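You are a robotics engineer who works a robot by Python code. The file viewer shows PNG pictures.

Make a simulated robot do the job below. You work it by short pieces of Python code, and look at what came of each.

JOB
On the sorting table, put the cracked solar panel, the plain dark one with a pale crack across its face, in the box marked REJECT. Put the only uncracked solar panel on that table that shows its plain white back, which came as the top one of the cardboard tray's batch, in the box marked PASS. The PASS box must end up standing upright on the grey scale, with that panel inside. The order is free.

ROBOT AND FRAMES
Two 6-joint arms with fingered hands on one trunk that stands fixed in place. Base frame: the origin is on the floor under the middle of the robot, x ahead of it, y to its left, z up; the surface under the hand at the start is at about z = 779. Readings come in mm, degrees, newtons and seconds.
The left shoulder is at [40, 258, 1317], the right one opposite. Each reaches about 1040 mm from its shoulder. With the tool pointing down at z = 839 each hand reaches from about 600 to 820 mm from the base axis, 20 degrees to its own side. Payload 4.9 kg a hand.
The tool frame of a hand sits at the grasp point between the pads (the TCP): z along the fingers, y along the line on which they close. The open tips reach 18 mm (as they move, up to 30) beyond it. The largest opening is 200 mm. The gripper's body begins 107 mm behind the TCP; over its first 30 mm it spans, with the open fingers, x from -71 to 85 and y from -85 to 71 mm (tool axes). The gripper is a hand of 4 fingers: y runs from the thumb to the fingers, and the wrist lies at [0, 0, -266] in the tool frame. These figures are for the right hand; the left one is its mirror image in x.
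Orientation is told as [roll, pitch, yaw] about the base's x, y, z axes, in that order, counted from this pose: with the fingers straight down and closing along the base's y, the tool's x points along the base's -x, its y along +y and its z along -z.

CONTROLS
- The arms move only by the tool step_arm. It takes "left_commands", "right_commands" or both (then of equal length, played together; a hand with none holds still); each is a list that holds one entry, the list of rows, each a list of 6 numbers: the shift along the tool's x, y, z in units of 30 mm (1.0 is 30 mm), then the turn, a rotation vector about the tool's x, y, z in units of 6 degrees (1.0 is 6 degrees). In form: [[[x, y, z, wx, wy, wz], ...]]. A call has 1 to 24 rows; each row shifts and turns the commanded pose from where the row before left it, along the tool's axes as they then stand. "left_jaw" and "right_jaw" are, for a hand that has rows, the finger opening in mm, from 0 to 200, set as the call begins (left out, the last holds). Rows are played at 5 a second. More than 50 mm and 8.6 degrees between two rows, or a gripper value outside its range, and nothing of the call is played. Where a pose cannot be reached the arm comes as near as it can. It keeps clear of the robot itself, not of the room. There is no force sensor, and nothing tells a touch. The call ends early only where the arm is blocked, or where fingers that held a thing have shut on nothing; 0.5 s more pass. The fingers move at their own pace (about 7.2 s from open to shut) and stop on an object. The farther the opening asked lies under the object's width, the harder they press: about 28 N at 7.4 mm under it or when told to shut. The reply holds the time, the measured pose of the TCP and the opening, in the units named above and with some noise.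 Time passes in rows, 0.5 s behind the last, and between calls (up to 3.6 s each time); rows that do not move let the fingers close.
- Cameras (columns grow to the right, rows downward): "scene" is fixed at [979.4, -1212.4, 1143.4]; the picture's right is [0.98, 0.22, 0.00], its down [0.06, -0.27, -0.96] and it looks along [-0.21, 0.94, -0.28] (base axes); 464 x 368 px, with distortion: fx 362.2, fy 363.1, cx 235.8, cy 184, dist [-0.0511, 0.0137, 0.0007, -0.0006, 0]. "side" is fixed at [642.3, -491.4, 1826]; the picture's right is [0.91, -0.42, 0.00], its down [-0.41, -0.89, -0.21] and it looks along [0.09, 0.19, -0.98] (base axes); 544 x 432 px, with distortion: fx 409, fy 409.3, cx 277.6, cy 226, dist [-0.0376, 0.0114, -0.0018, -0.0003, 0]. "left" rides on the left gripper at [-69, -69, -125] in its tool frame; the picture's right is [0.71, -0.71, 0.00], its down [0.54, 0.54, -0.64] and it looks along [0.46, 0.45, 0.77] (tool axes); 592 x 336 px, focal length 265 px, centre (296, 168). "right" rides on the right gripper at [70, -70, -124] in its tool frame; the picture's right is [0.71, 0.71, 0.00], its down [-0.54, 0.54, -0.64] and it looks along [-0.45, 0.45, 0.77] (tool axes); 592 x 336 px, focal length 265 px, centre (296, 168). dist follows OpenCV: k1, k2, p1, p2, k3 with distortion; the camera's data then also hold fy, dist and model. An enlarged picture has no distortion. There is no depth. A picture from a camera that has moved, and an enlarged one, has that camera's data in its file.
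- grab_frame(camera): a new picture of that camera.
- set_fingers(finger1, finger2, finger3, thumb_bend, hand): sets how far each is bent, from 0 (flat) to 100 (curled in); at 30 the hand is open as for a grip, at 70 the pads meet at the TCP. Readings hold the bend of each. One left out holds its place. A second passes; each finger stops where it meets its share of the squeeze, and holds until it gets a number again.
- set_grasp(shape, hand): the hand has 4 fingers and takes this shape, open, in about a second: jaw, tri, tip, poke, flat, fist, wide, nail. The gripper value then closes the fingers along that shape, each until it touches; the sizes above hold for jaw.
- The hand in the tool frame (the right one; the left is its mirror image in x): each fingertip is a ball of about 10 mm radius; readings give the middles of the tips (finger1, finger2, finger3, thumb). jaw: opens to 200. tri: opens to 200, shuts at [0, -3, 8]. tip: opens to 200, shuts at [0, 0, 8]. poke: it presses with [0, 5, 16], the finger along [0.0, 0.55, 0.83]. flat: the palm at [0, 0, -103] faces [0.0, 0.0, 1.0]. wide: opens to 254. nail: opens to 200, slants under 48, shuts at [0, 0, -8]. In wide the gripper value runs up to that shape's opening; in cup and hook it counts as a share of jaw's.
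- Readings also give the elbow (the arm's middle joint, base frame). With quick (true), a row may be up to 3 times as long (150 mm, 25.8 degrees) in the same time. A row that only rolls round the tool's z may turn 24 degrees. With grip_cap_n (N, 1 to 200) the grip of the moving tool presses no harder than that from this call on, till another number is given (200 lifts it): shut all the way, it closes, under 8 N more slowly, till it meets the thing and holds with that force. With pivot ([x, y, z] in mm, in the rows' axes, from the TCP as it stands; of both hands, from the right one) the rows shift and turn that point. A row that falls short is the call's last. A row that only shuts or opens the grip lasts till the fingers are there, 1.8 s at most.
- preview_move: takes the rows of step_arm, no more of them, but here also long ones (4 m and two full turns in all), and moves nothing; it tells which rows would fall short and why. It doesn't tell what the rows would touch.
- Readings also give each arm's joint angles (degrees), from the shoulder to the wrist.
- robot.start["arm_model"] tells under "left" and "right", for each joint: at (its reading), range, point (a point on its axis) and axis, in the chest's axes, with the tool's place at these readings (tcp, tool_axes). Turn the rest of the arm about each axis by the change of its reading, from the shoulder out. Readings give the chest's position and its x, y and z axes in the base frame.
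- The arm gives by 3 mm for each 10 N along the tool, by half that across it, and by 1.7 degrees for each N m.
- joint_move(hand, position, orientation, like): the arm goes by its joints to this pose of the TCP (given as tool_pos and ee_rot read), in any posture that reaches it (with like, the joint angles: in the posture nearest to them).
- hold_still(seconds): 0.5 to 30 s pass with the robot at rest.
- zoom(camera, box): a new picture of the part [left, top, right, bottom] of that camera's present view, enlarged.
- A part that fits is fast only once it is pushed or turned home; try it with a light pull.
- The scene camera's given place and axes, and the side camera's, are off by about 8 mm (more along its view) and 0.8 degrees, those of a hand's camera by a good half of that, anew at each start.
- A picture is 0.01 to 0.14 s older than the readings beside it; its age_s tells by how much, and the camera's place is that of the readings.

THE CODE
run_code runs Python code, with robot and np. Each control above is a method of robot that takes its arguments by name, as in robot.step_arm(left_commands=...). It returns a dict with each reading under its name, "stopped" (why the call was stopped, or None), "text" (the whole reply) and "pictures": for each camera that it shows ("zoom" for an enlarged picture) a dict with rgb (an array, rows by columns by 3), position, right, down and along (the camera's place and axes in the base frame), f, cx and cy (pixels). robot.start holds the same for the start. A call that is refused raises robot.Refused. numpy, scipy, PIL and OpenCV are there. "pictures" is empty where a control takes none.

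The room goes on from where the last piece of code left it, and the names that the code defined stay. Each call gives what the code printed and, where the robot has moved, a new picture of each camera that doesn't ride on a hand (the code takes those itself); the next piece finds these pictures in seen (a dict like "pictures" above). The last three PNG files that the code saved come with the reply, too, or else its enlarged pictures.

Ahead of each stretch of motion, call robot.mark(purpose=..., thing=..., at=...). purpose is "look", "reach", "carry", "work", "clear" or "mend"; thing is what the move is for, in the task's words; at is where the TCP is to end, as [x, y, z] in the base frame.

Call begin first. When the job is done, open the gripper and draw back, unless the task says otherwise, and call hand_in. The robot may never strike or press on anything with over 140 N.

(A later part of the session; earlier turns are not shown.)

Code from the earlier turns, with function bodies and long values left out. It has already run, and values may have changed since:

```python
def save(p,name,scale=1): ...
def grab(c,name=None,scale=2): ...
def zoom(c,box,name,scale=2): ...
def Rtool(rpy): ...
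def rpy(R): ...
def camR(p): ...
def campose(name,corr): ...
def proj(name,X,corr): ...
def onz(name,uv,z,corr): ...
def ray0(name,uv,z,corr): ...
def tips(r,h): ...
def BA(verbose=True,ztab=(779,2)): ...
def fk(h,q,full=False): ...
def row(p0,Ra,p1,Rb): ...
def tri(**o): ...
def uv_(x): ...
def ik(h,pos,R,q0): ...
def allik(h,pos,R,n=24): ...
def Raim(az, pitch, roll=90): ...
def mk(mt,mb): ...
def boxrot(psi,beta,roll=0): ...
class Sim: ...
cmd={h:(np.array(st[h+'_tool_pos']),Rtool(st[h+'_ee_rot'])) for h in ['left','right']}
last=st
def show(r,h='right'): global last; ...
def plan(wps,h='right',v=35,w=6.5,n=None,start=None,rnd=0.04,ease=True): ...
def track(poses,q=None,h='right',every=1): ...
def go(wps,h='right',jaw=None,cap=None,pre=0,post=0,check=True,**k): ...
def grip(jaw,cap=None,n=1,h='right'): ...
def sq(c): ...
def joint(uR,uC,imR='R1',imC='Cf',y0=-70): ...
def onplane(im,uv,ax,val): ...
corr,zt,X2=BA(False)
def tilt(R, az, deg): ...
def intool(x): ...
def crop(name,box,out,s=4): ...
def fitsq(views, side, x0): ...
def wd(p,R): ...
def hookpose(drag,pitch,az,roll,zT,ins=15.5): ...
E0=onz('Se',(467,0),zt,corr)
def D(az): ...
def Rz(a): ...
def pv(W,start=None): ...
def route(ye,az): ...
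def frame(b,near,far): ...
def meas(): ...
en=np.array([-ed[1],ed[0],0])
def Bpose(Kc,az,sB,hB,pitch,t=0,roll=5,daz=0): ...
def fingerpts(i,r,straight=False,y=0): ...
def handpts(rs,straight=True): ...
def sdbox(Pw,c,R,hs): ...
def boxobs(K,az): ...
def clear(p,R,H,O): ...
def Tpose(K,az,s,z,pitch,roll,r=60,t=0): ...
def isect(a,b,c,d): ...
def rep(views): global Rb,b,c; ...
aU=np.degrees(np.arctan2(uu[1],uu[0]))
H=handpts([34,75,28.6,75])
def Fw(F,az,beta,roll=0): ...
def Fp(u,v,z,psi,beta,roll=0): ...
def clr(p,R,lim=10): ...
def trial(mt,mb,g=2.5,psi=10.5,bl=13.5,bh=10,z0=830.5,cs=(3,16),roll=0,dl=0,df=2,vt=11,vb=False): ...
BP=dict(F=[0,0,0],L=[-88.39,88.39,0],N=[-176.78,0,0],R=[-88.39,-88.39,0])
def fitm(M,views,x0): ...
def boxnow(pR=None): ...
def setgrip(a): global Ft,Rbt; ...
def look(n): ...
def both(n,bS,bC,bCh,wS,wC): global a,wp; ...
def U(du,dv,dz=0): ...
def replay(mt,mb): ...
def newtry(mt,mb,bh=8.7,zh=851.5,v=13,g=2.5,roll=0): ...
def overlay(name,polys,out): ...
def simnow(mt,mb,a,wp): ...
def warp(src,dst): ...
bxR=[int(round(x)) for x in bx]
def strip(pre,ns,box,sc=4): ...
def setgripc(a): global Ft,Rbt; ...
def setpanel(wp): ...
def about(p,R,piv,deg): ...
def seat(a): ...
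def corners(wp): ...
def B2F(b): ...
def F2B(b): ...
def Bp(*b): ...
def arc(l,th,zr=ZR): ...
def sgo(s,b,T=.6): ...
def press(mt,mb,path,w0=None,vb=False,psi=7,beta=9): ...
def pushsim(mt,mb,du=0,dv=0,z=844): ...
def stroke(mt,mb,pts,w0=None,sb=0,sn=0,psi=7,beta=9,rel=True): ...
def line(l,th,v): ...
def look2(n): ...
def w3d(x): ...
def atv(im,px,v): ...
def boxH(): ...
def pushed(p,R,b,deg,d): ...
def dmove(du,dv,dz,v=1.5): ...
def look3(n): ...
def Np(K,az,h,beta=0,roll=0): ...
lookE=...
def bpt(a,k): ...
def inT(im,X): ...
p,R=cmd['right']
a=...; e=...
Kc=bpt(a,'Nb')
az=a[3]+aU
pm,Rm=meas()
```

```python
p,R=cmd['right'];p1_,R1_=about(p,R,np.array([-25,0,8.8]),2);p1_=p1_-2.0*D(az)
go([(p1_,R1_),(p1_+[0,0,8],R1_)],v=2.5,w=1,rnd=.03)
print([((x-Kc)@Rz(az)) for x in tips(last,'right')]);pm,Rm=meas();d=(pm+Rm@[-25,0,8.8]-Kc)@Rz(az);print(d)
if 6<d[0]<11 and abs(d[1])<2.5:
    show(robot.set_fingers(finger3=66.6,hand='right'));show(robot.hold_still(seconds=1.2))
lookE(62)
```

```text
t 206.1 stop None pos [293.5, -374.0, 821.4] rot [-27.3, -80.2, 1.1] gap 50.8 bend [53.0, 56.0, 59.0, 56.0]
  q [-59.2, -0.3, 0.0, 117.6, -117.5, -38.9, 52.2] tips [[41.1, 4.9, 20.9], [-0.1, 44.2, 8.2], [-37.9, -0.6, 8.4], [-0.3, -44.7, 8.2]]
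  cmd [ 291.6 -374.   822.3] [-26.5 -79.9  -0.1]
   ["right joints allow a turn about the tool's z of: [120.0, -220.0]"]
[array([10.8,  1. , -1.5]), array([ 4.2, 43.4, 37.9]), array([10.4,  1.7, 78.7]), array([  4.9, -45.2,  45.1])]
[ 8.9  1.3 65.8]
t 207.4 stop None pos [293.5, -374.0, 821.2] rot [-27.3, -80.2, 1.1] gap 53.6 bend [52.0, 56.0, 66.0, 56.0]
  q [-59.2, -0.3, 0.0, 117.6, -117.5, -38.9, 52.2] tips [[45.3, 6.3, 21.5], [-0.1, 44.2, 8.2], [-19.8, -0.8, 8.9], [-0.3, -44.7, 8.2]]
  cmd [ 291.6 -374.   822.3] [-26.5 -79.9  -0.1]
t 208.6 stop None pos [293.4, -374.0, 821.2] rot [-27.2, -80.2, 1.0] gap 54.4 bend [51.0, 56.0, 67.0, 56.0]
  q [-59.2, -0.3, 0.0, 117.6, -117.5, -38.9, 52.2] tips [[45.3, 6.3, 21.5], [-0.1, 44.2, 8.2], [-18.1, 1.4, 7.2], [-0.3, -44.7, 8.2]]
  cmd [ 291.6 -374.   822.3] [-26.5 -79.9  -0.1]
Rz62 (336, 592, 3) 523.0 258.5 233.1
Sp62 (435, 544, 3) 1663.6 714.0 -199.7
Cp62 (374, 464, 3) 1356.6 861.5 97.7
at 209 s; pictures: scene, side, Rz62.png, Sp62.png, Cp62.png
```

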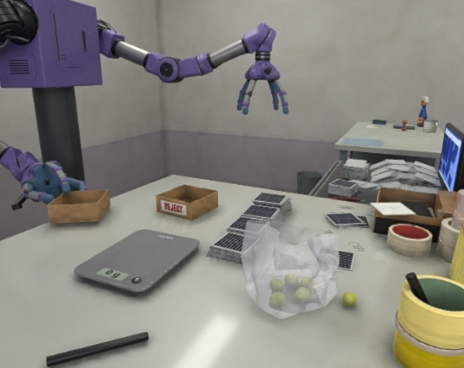

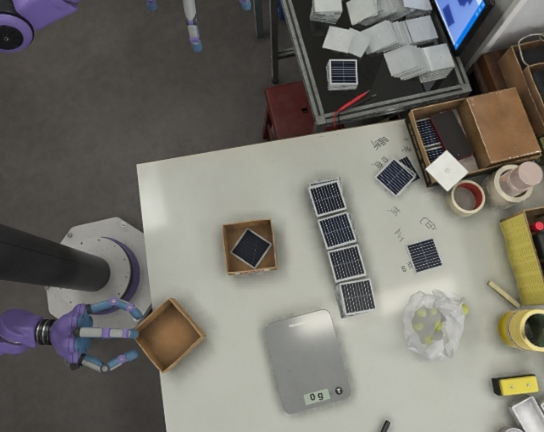

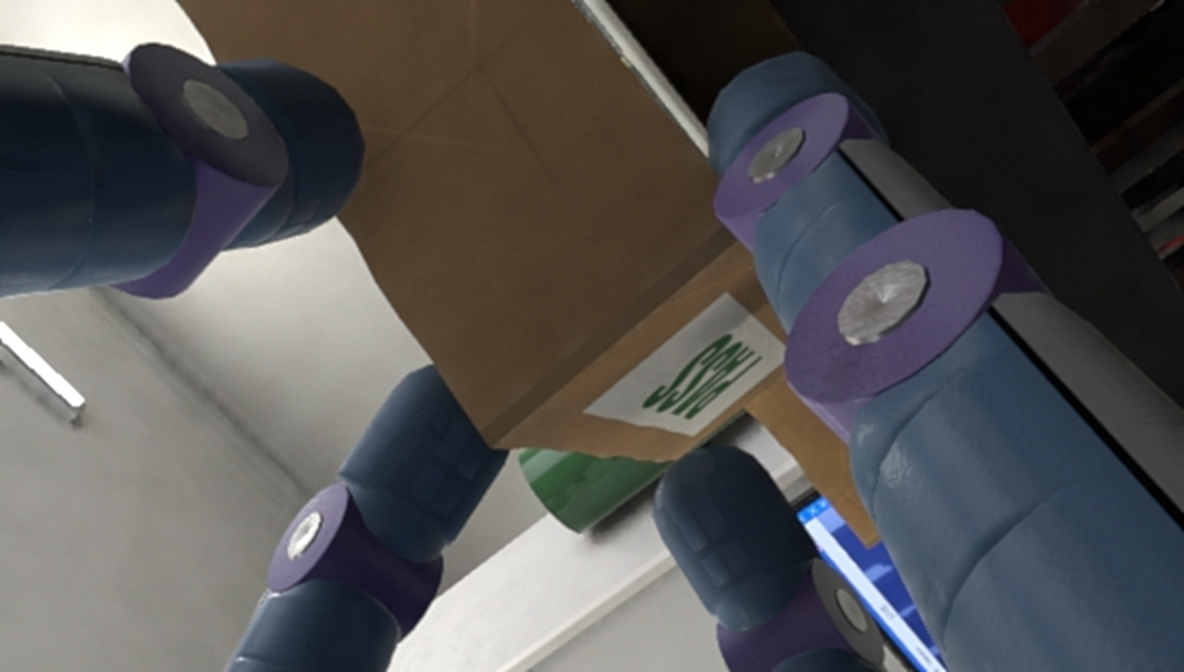

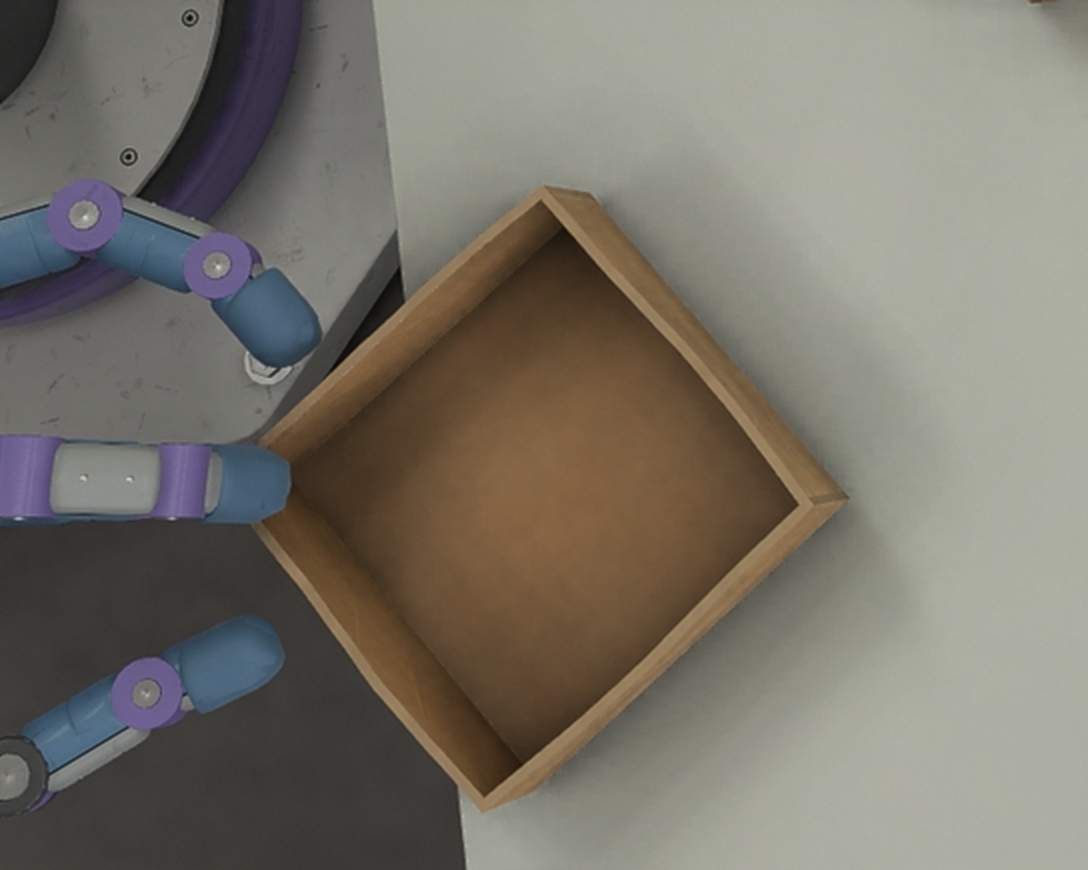

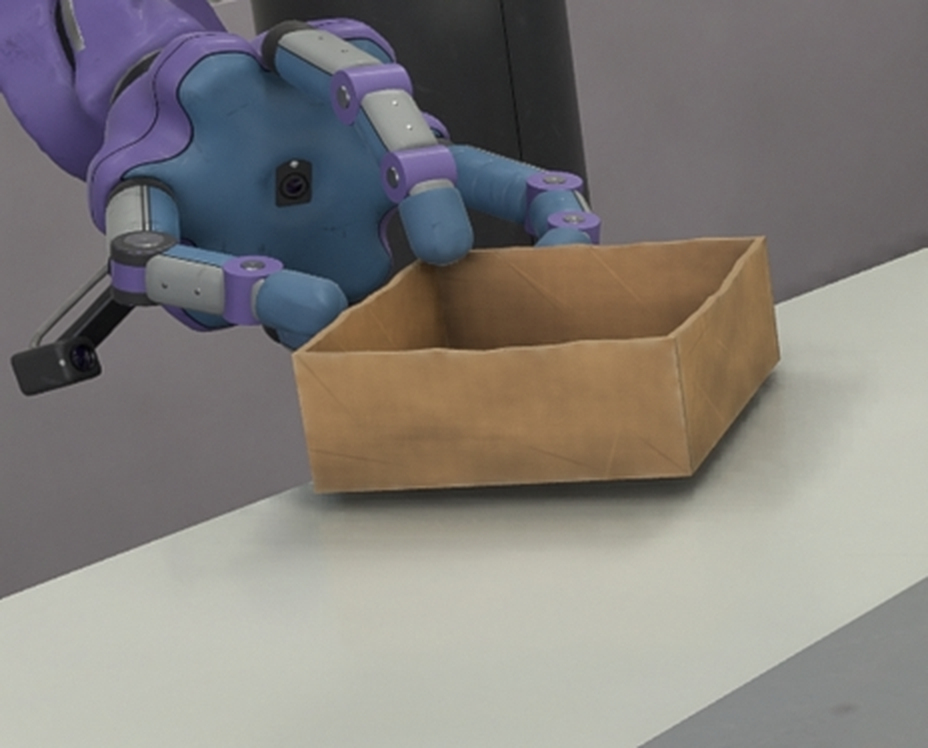

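```python
a,e=fitm(BP,{'Sp62':dict(F=(810,503),L=(544,185),R=(483,812),Fb=(849,497),Lb=(592,194)),'Cp62':dict(F=(676,339),L=(767,237),R=(293,353),Fb=(692,476),Rb=(316,493),Lb=(780,359))},a);print(a,e);seat(a);print(bpt(a,'Nb'))
print(proj('Rz62',bpt(a,'N'),corr),proj('Rz62',bpt(a,'Nb'),corr))
```

```text
[-654.6 -240.8  835.9  -15.5   -1.8   -0.5] 3.7
[array([ 14.6,   1.3, -57.9]), array([  8.9,  42.2, -13.5]), array([12.2,  0.8,  7.2]), array([ 11. , -46.4,  -7.3])] side gaps [np.float64(13.597743375450673), np.float64(15.037842250278977)]
[ 293.7 -372.4  780.3]
[490.3 433.7] [756.4 207. ]
at 209 s; pictures: none, as the robot has not moved
```

```python
show(robot.set_fingers(finger2=63.4,thumb_bend=64.1,hand='right'));show(robot.hold_still(seconds=.6))
lookE(63)
```

```text
t 209.8 stop None pos [293.5, -374.0, 821.2] rot [-27.2, -80.2, 1.0] gap 40.7 bend [51.0, 63.0, 68.0, 64.0]
  q [-59.2, -0.3, 0.0, 117.6, -117.5, -38.9, 52.2] tips [[45.3, 6.3, 21.5], [-0.1, 28.2, 7.8], [-17.1, 3.2, 5.5], [0.2, -23.9, 8.4]]
  cmd [ 291.6 -374.   822.3] [-26.5 -79.9  -0.1]
t 210.4 stop None pos [293.5, -374.0, 821.3] rot [-27.2, -80.2, 1.0] gap 41.0 bend [51.0, 63.0, 67.0, 64.0]
  q [-59.2, -0.3, 0.0, 117.6, -117.5, -38.9, 52.2] tips [[45.3, 6.3, 21.5], [-0.1, 28.2, 7.8], [-18.2, 0.0, 8.8], [0.2, -23.9, 8.4]]
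  cmd [ 291.6 -374.   822.3] [-26.5 -79.9  -0.1]
Rz63 (336, 592, 3) 523.0 258.5 233.1
Sp63 (435, 544, 3) 1663.6 714.0 -199.7
Cp63 (374, 464, 3) 1356.6 861.5 97.7
at 210 s; pictures: scene, side, Rz63.png, Sp63.png, Cp63.png
```

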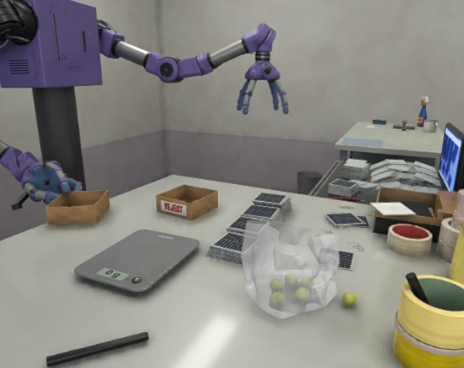

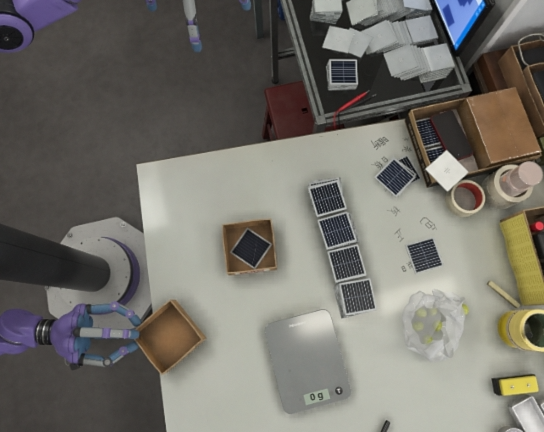

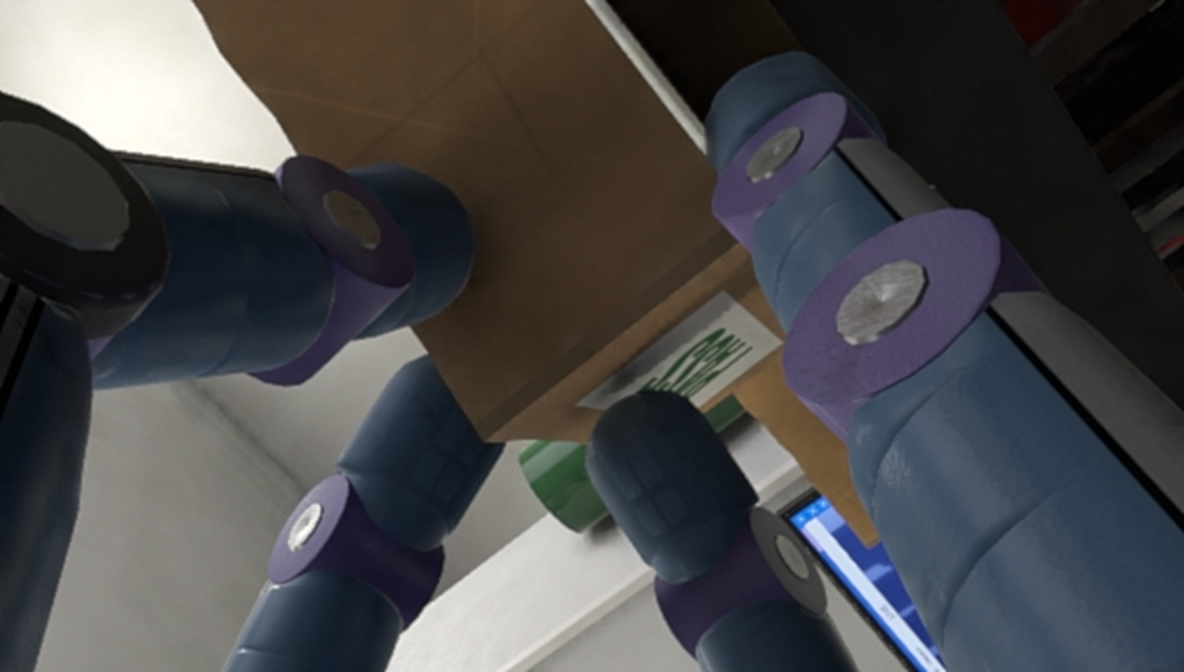

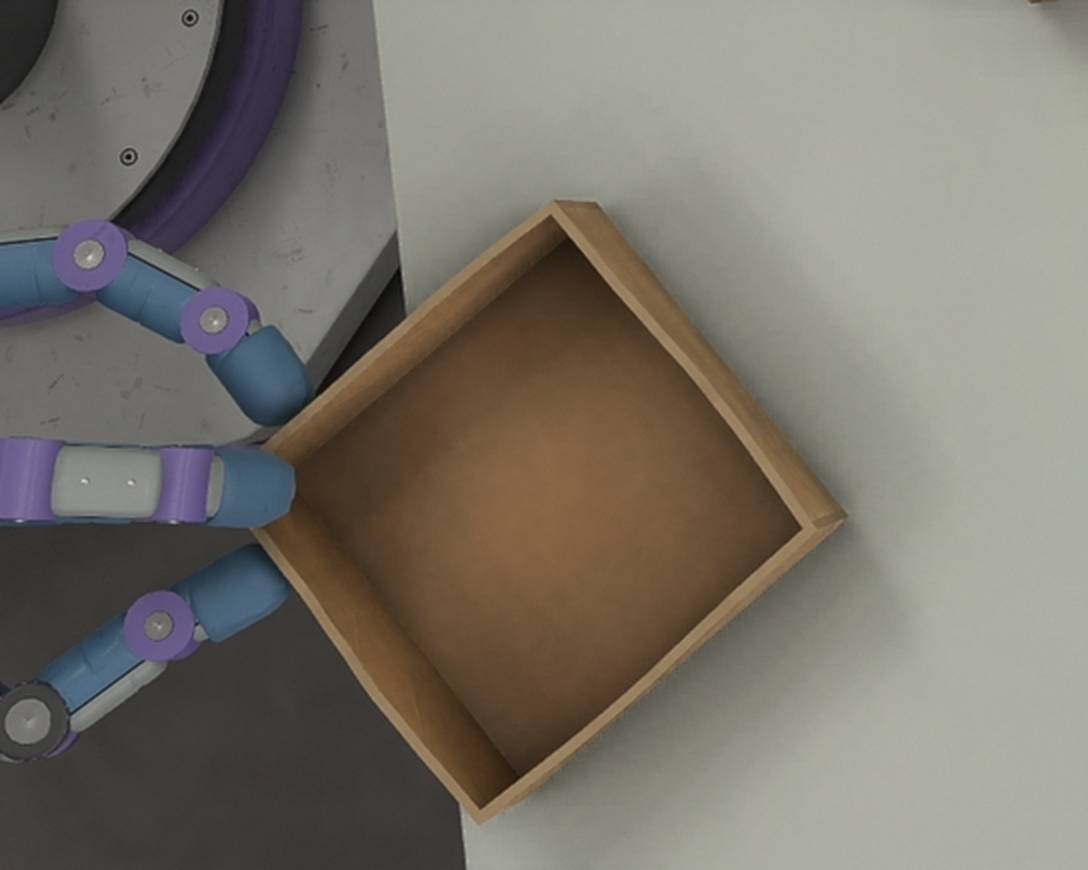

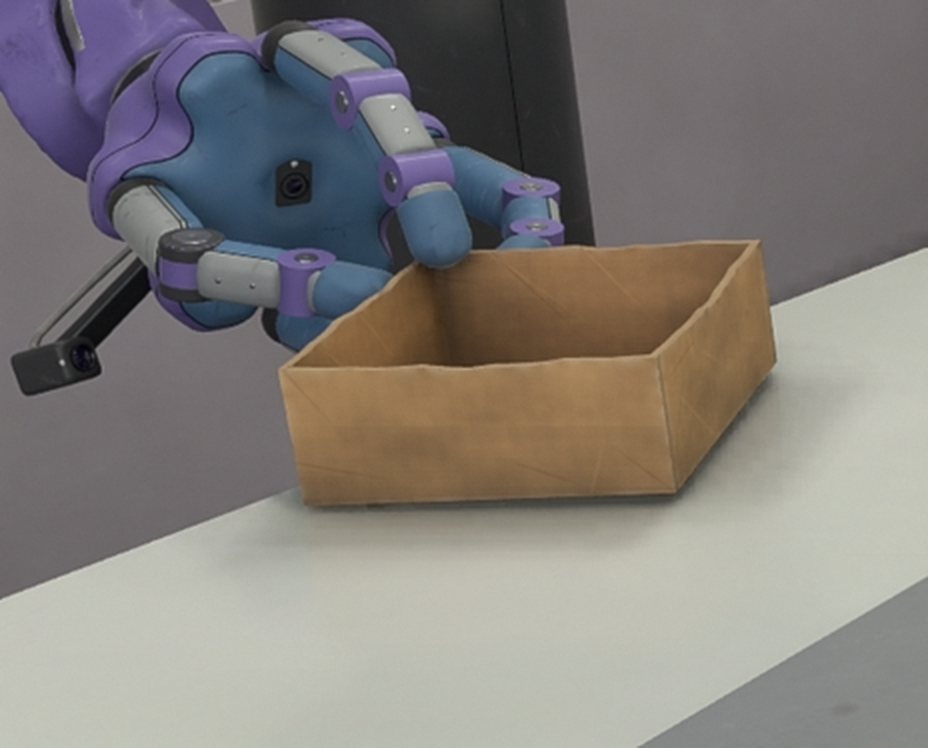

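```python
p,R=cmd['right'];go([(p+[3,-1.5,6],R)],n=2,cap=20)
show(robot.set_fingers(finger3=68.5,hand='right'));show(robot.hold_still(seconds=1))
zoom('right',bxR,'Rz64a');show(robot.hold_still(seconds=1))
lookE(64)
```

```text
t 211.2 stop None pos [297.3, -375.4, 827.4] rot [-27.2, -80.2, 0.9] gap 38.1 bend [53.0, 63.0, 65.0, 64.0]
  q [-59.4, 0.0, 0.0, 118.7, -116.0, -38.4, 50.5] tips [[42.8, 5.5, 20.7], [-0.1, 28.2, 7.8], [-23.6, 0.8, 8.5], [0.2, -23.9, 8.4]]
  cmd [ 294.6 -375.5  828.3] [-26.5 -79.9  -0.1]
   ["right joints allow a turn about the tool's z of: [120.0, -220.0]"]
t 212.1 stop None pos [297.6, -375.3, 827.5] rot [-27.2, -80.2, 1.0] gap 40.2 bend [52.0, 63.0, 67.0, 64.0]
  q [-59.3, 0.0, 0.0, 118.7, -116.0, -38.3, 50.5] tips [[44.6, 6.1, 21.8], [-0.1, 28.2, 7.8], [-14.7, 0.7, 9.3], [1.0, -23.9, 7.6]]
  cmd [ 294.6 -375.5  828.3] [-26.5 -79.9  -0.1]
t 213.1 stop None pos [297.5, -375.3, 827.5] rot [-27.2, -80.2, 1.0] gap 40.2 bend [52.0, 63.0, 67.0, 64.0]
  q [-59.3, 0.0, 0.0, 118.7, -116.0, -38.3, 50.5] tips [[44.6, 6.1, 21.8], [-0.1, 28.2, 7.8], [-14.7, 0.7, 9.3], [1.0, -23.9, 7.6]]
  cmd [ 294.6 -375.5  828.3] [-26.5 -79.9  -0.1]
Rz64a (336, 592, 3) 523.0 258.5 233.1
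t 214.1 stop None pos [297.5, -375.3, 827.5] rot [-27.2, -80.2, 1.0] gap 40.2 bend [52.0, 63.0, 67.0, 64.0]
  q [-59.3, 0.0, 0.0, 118.7, -116.0, -38.3, 50.5] tips [[44.6, 6.1, 21.8], [-0.1, 28.2, 7.8], [-14.7, 0.7, 9.3], [1.0, -23.9, 7.6]]
  cmd [ 294.6 -375.5  828.3] [-26.5 -79.9  -0.1]
Rz64 (336, 592, 3) 523.0 258.5 233.1
Sp64 (435, 544, 3) 1663.6 714.0 -199.7
Cp64 (374, 464, 3) 1356.6 861.5 97.7
at 214 s; pictures: scene, side, Rz64.png, Sp64.png, Cp64.png
```

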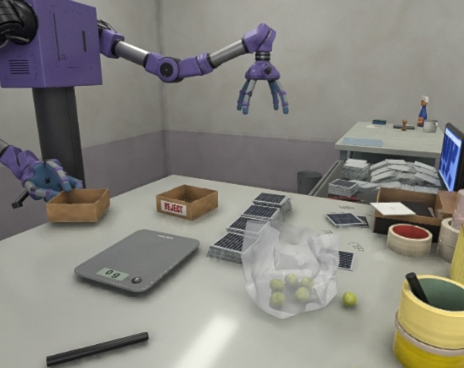

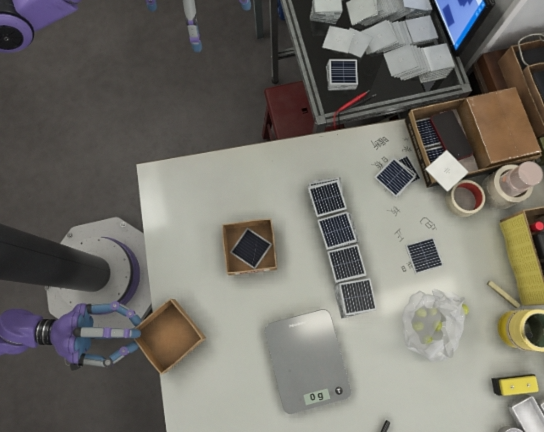

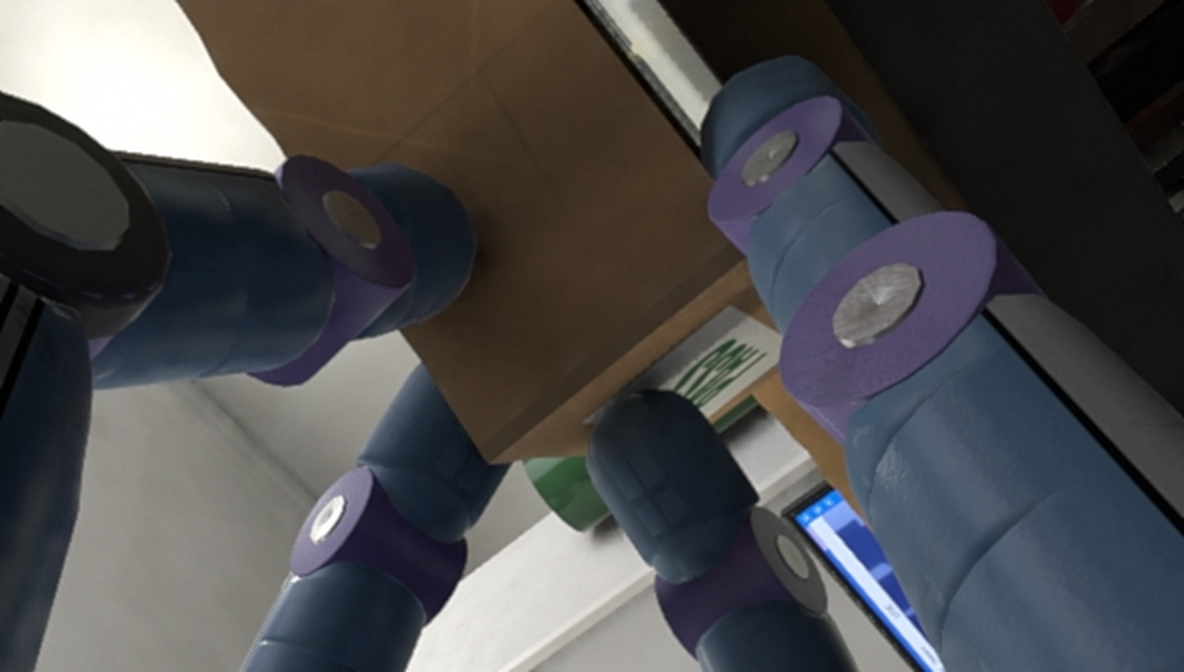

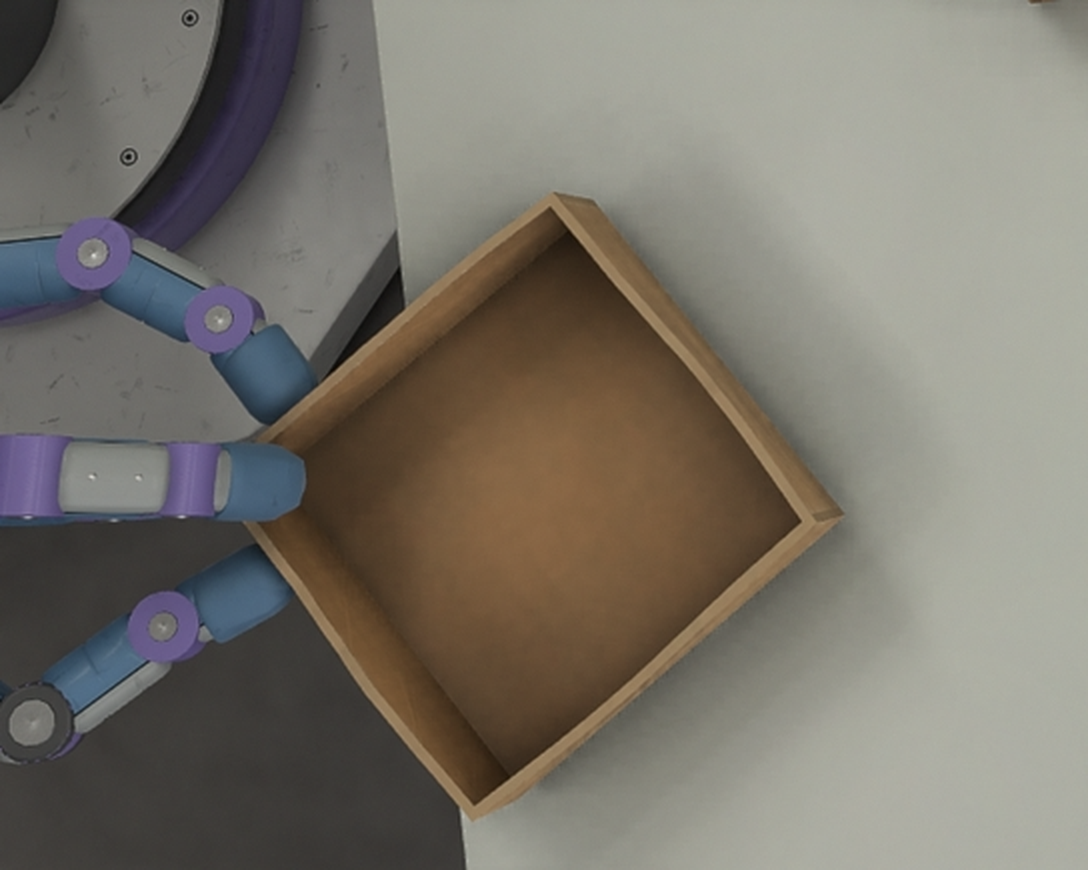

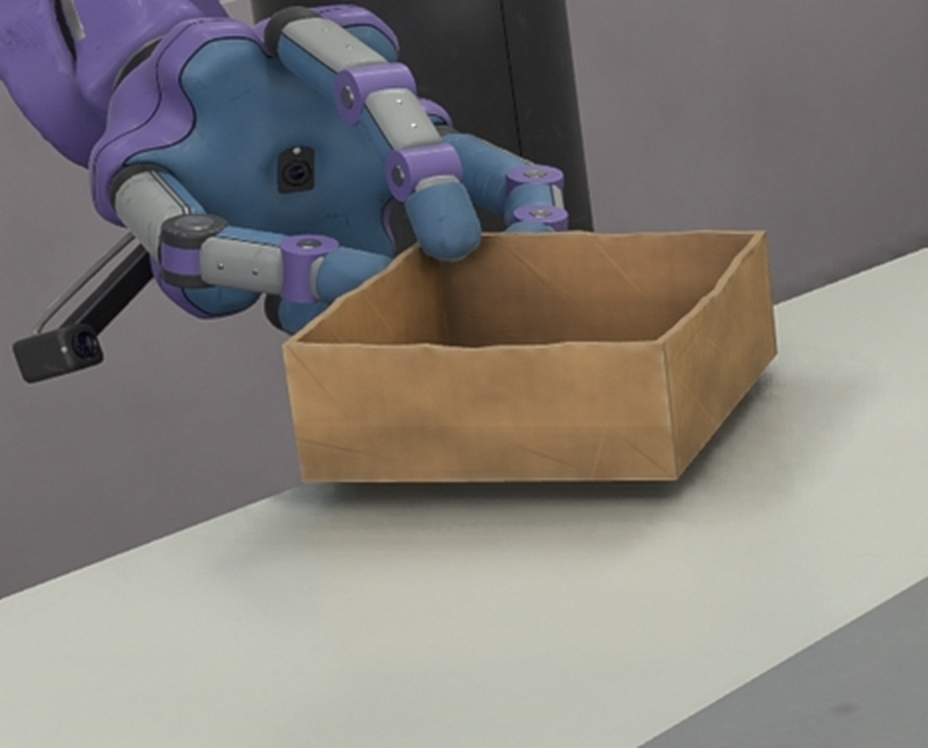

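```python
a,e=fitm(BP,{'Sp64':dict(F=(812,522),L=(554,191),R=(472,822),Fb=(846,516),Lb=(598,201)),'Cp64':dict(F=(664,344),L=(767,231),R=(282,344),Fb=(678,480),Rb=(303,482),Lb=(777,356))},a);print(a,e);seat(a)
setgripc(a)
def sethand():
    H.update(handpts([44.6,28,14.7,24]));J=[(57,-108),(48.5,-45),(45,-6),(44.6,21.8)]
    H['f1']=np.array([[*(lambda r,z:(r,6*(z+108)/130,z,10.5 if z>-8 else 12))(*(np.array(x)*(1-f)+np.array(y)*f))] for x,y in zip(J,J[1:]) for f in np.linspace(0,1,9)])
sethand()
for args in [(-3,10,832,8,13,0),(-3,10,851,8,8,0),(-3,10,853,8,9,0),(-15,10,853,9,9,0)]:
    p,R=Fp(*args);print(args,p,round(wd(p,R),1),clr(p,R,7),ik('right',p,R,np.array([48,6,0,28,41,-13,-124.]))[0].round())
F0=bpt(a,'F')
W=[Fw(F0+[25,-5,42],-28,-1),Fw([640,-455,925],-16,2),Fw([860,-390,930],-8,7),Bp(-30,31,872,5,12,0),Bp(0,32.5,858,5,12,0),Bp(-6,32.5,851,5,12,0)]
rows,poses=plan(W[:-1],v=26,w=2.2,rnd=.025);print(len(rows));track(poses,every=3);print([clr(p,R,15) for p,R in poses]);print(pv(W))
```

```text
[-654.8 -246.1  836.1  -17.5    0.2   -0.7] 4.3
[array([ 20. ,   1.7, -56.8]), array([ 11.4,  26.4, -12.1]), array([16.5,  0.2,  3.9]), array([ 14. , -25.6,  -9.7])] side gaps [np.float64(0.627186955166076), np.float64(-1.7963602952308833)]
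Ft [-34.5  -5.6 170.7]
(-3, 10, 832, 8, 13, 0) [ 967.1 -330.   863. ] 770.5 {'q/box': 3.2, 's1/f1': 5.4, 'tab/box': 4.9, 'tray/box': 3.0} [  52.    5.    0.   20.   45.   -6. -134.]
(-3, 10, 851, 8, 8, 0) [ 965.1 -329.9  866.9] 770.5 {'s1/f1': 4.7, 's3/cam': 5.4, 'tray/box': 4.6, 'panel/box': 0.9} [  48.    5.    0.   25.   83.   -4. -172.]
(-3, 10, 853, 8, 9, 0) [ 965.4 -329.9  871.9] 767.4 {'tray/box': 5.0, 'panel/box': 1.3} [  49.    5.    0.   24.   74.   -4. -163.]
(-15, 10, 853, 9, 9, 0) [ 953.5 -330.5  871.9] 757.4 {} [  44.    6.    0.   33.   46.   -8. -133.]
31
0 [ 299.9 -377.3  836.7] [-26.5 -80.2   0.1] [ -59.7    0.4    0.   120.4 -113.9  -37.7   48.2] 0.0
3 [ 350.  -389.1  878.1] [-24.9 -80.7   2. ] [-56.9   9.5   0.  126.4 -94.6 -35.8  32.1] 0.0
6 [ 420.3 -401.5  904. ] [-21.5 -79.5   4.1] [-49.7  24.7   0.  128.3 -67.  -37.9  15.7] 0.0
9 [ 491.9 -406.2  924.3] [-18.4 -78.1   5.8] [-40.   33.7   0.  126.8 -45.9 -37.6   2.4] 0.0
12 [ 566.3 -392.5  931.5] [-16.  -76.5   6.2] [-26.5  27.5   0.  121.7 -24.4 -32.9 -25.8] 0.0
15 [ 640.7 -378.4  938.5] [-13.8 -74.9   6.8] [-13.4  21.4   0.  114.4  -4.3 -33.5 -50.4] 0.0
18 [ 714.7 -362.   943.4] [-12.  -73.4   7. ] [ -0.9  15.2   0.  104.9   7.1 -36.1 -66.2] 0.0
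21 [ 788.  -341.9  945.1] [-10.9 -72.    6.3] [ 10.9   9.2   0.   93.1   8.7 -37.2 -73.7] 0.0
24 [ 861.4 -321.9  946.8] [ -9.9 -70.7   5.8] [ 22.9   5.1   0.   78.4   7.  -35.5 -77.3] 0.0
27 [ 934.7 -302.3  947.9] [ -9.  -69.4   5.3] [ 36.3   2.4   0.   59.    3.  -30.  -78.7] 0.0
30 [ 985.  -300.7  934.9] [ -8.8 -69.    5.2] [ 49.4   1.9   0.   35.3  -3.2 -18.1 -79.2] 0.0
[{'tab/f1': 13.4}, {}, {}, {}, {}, {}, {}, {}, {}, {}, {}, {}, {}, {}, {}, {}, {}, {}, {}, {}, {}, {}, {}, {}, {}, {}, {}, {}, {}, {}, {}]
every row is in reach
at 214 s; pictures: scene, side
```

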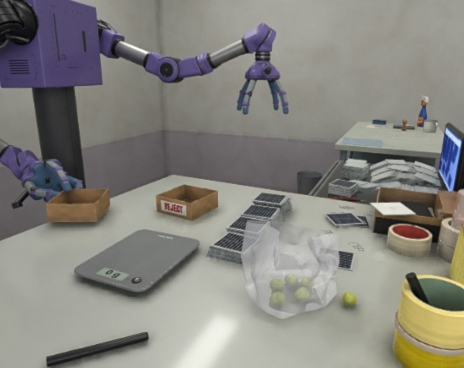

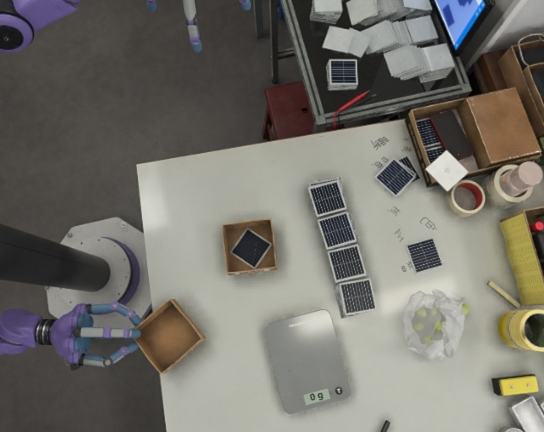

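```python
W=[Fw(F0+[25,-5,42],-28,-1),Fw([640,-455,925],-16,3),Fw([860,-390,930],-8,9),Bp(-30,31,872,5,15,0),Bp(2,32.5,860,5,15,0),Bp(-4,32.5,854,5,15,0)]
robot.mark(purpose="mend",thing="white-backed solar panel, draw it back to the tray's edge with the box's bottom corner",at=[float(x) for x in W[-1][0]])
go(W[:-1],v=26,w=2.2,rnd=.025);print(F2B(boxnow()))
zoom('right',bxR,'Rz65');look2(65)
```

```text
t 219.4 stop None pos [842.4, -326.1, 952.1] rot [-9.3, -68.9, 5.2] gap 40.2 bend [52.0, 63.0, 67.0, 64.0]
  q [20.5, 6.0, 0.0, 83.7, 9.8, -41.0, -76.1] tips [[44.6, 6.1, 21.8], [-0.1, 28.2, 7.8], [-14.7, 0.7, 9.3], [1.0, -23.9, 7.6]]
  cmd [ 840.8 -328.5  953.6] [ -8.6 -68.6   4.4]
   ["right joints allow a turn about the tool's z of: [240.0, -90.0]"]
t 221.2 stop None pos [991.1, -300.0, 945.6] rot [-7.0, -66.1, 3.7] gap 40.2 bend [52.0, 63.0, 67.0, 64.0]
  q [52.3, 1.9, 0.0, 33.6, 0.3, -22.8, -80.1] tips [[44.6, 6.1, 21.8], [-0.1, 28.2, 7.8], [-14.7, 0.7, 9.3], [1.0, -23.9, 7.6]]
  cmd [ 991.2 -301.6  945.2] [ -7.3 -66.    3.8]
   ["right joints allow a turn about the tool's z of: [250.0, -90.0]"]
[  1.6  34.6 860.5   5.2  15.    0.1]
Rz65 (336, 592, 3) 523.0 258.5 233.1
S65 (435, 544, 3) 1987.9 -459.8 496.1
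C65 (374, 464, 3) 2180.4 -660.7 59.4
Ch65 (374, 464, 3) 1655.7 -248.2 159.5
at 221 s; pictures: scene, side, S65.png, C65.png, Ch65.png
```

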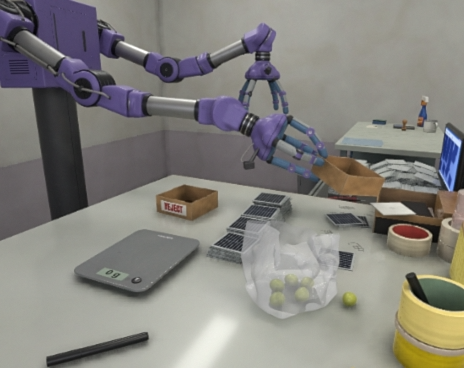

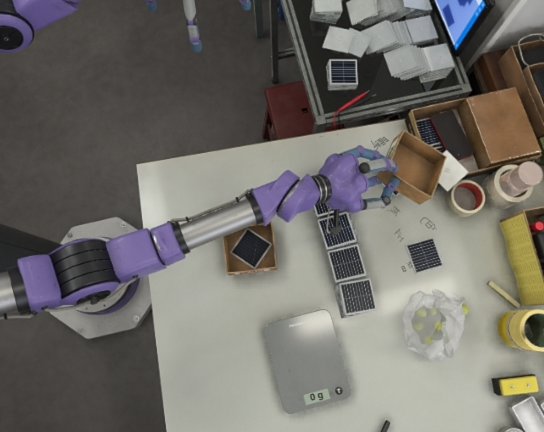

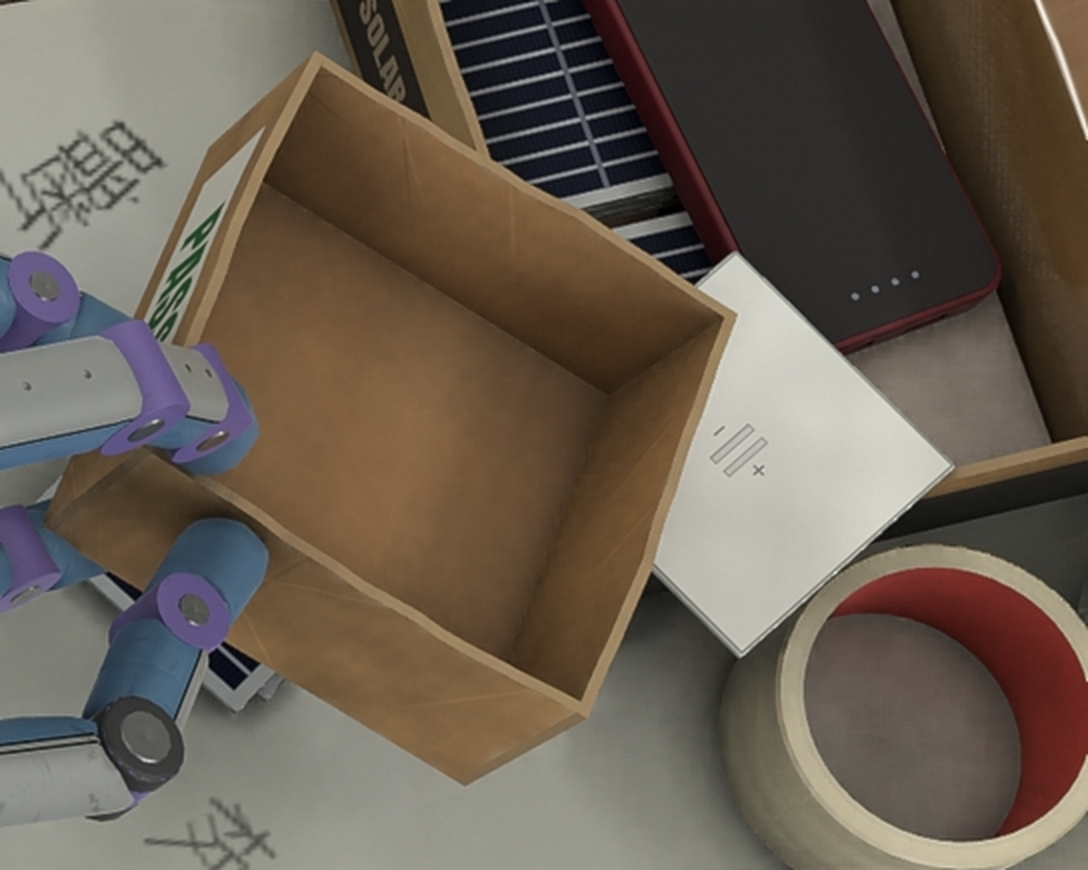

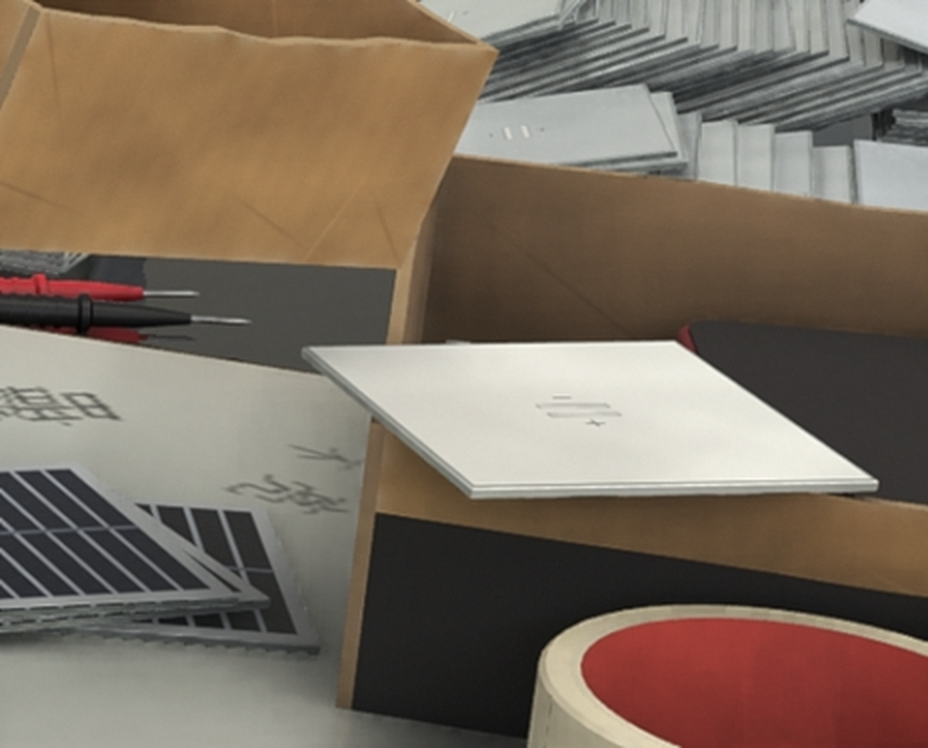

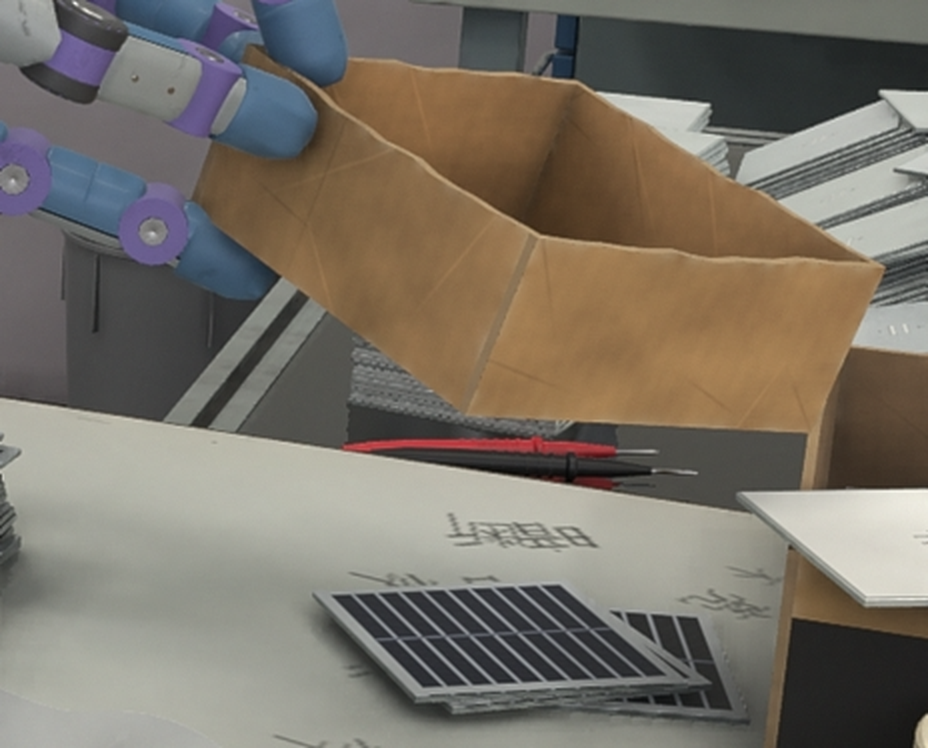

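```python
a,e=fitm(BP,{'S65':dict(F=(738,315),L=(316,49),R=(589,716),Rb=(466,787),Nb=(42,530)),'C65':dict(F=(501,48),Fb=(402,270),R=(41,7)),'Ch65':dict(F=(887,266),L=(581,81),R=(541,235),Rb=(465,416),Fb=(812,434))},boxnow());print(a,e,boxnow());b=F2B(a);print('vertex',b);seat(a)
setgripc(a)
go([Bp(-8,33,846.5,b[3],b[4],b[5])],v=3);print(F2B(boxnow()));look3(66)
```

```text
[ 14.8  34.1 910.5   4.3  15.7   0.6] 2.8 [ 14.4  35.7 908.8   5.2  15.    0.1]
vertex [  1.2  33.6 862.4   4.3  15.7   0.6]
[array([ 18.4,  -1.5, -60. ]), array([  9.2,  23.7, -15.7]), array([14.4, -2.3,  0.7]), array([ 12.2, -28.3, -12.6])] side gaps [np.float64(0.2453570871102393), np.float64(1.3944535200153592)]
Ft [-36.6  -5.2 169.8]
t 223.2 stop None pos [984.3, -299.0, 929.8] rot [-7.0, -66.0, 3.4] gap 40.2 bend [52.0, 63.0, 68.0, 64.0]
  q [50.3, 1.9, 0.0, 34.8, -0.3, -22.0, -79.8] tips [[43.4, 4.3, 21.6], [-0.1, 28.2, 7.8], [-14.7, 0.7, 9.3], [1.0, -23.9, 7.6]]
  cmd [ 982.  -300.4  929.3] [ -7.3 -66.    3.8]
   ["right joints allow a turn about the tool's z of: [250.0, -90.0]"]
[ -6.1  34.5 846.9   4.2  15.8   0.7]
Rz66 (336, 592, 3) 523.0 258.5 233.1
S66 (435, 544, 3) 1987.9 -459.8 496.1
C66 (374, 464, 3) 2180.4 -660.7 59.4
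at 223 s; pictures: scene, side, Rz66.png, S66.png, C66.png
```

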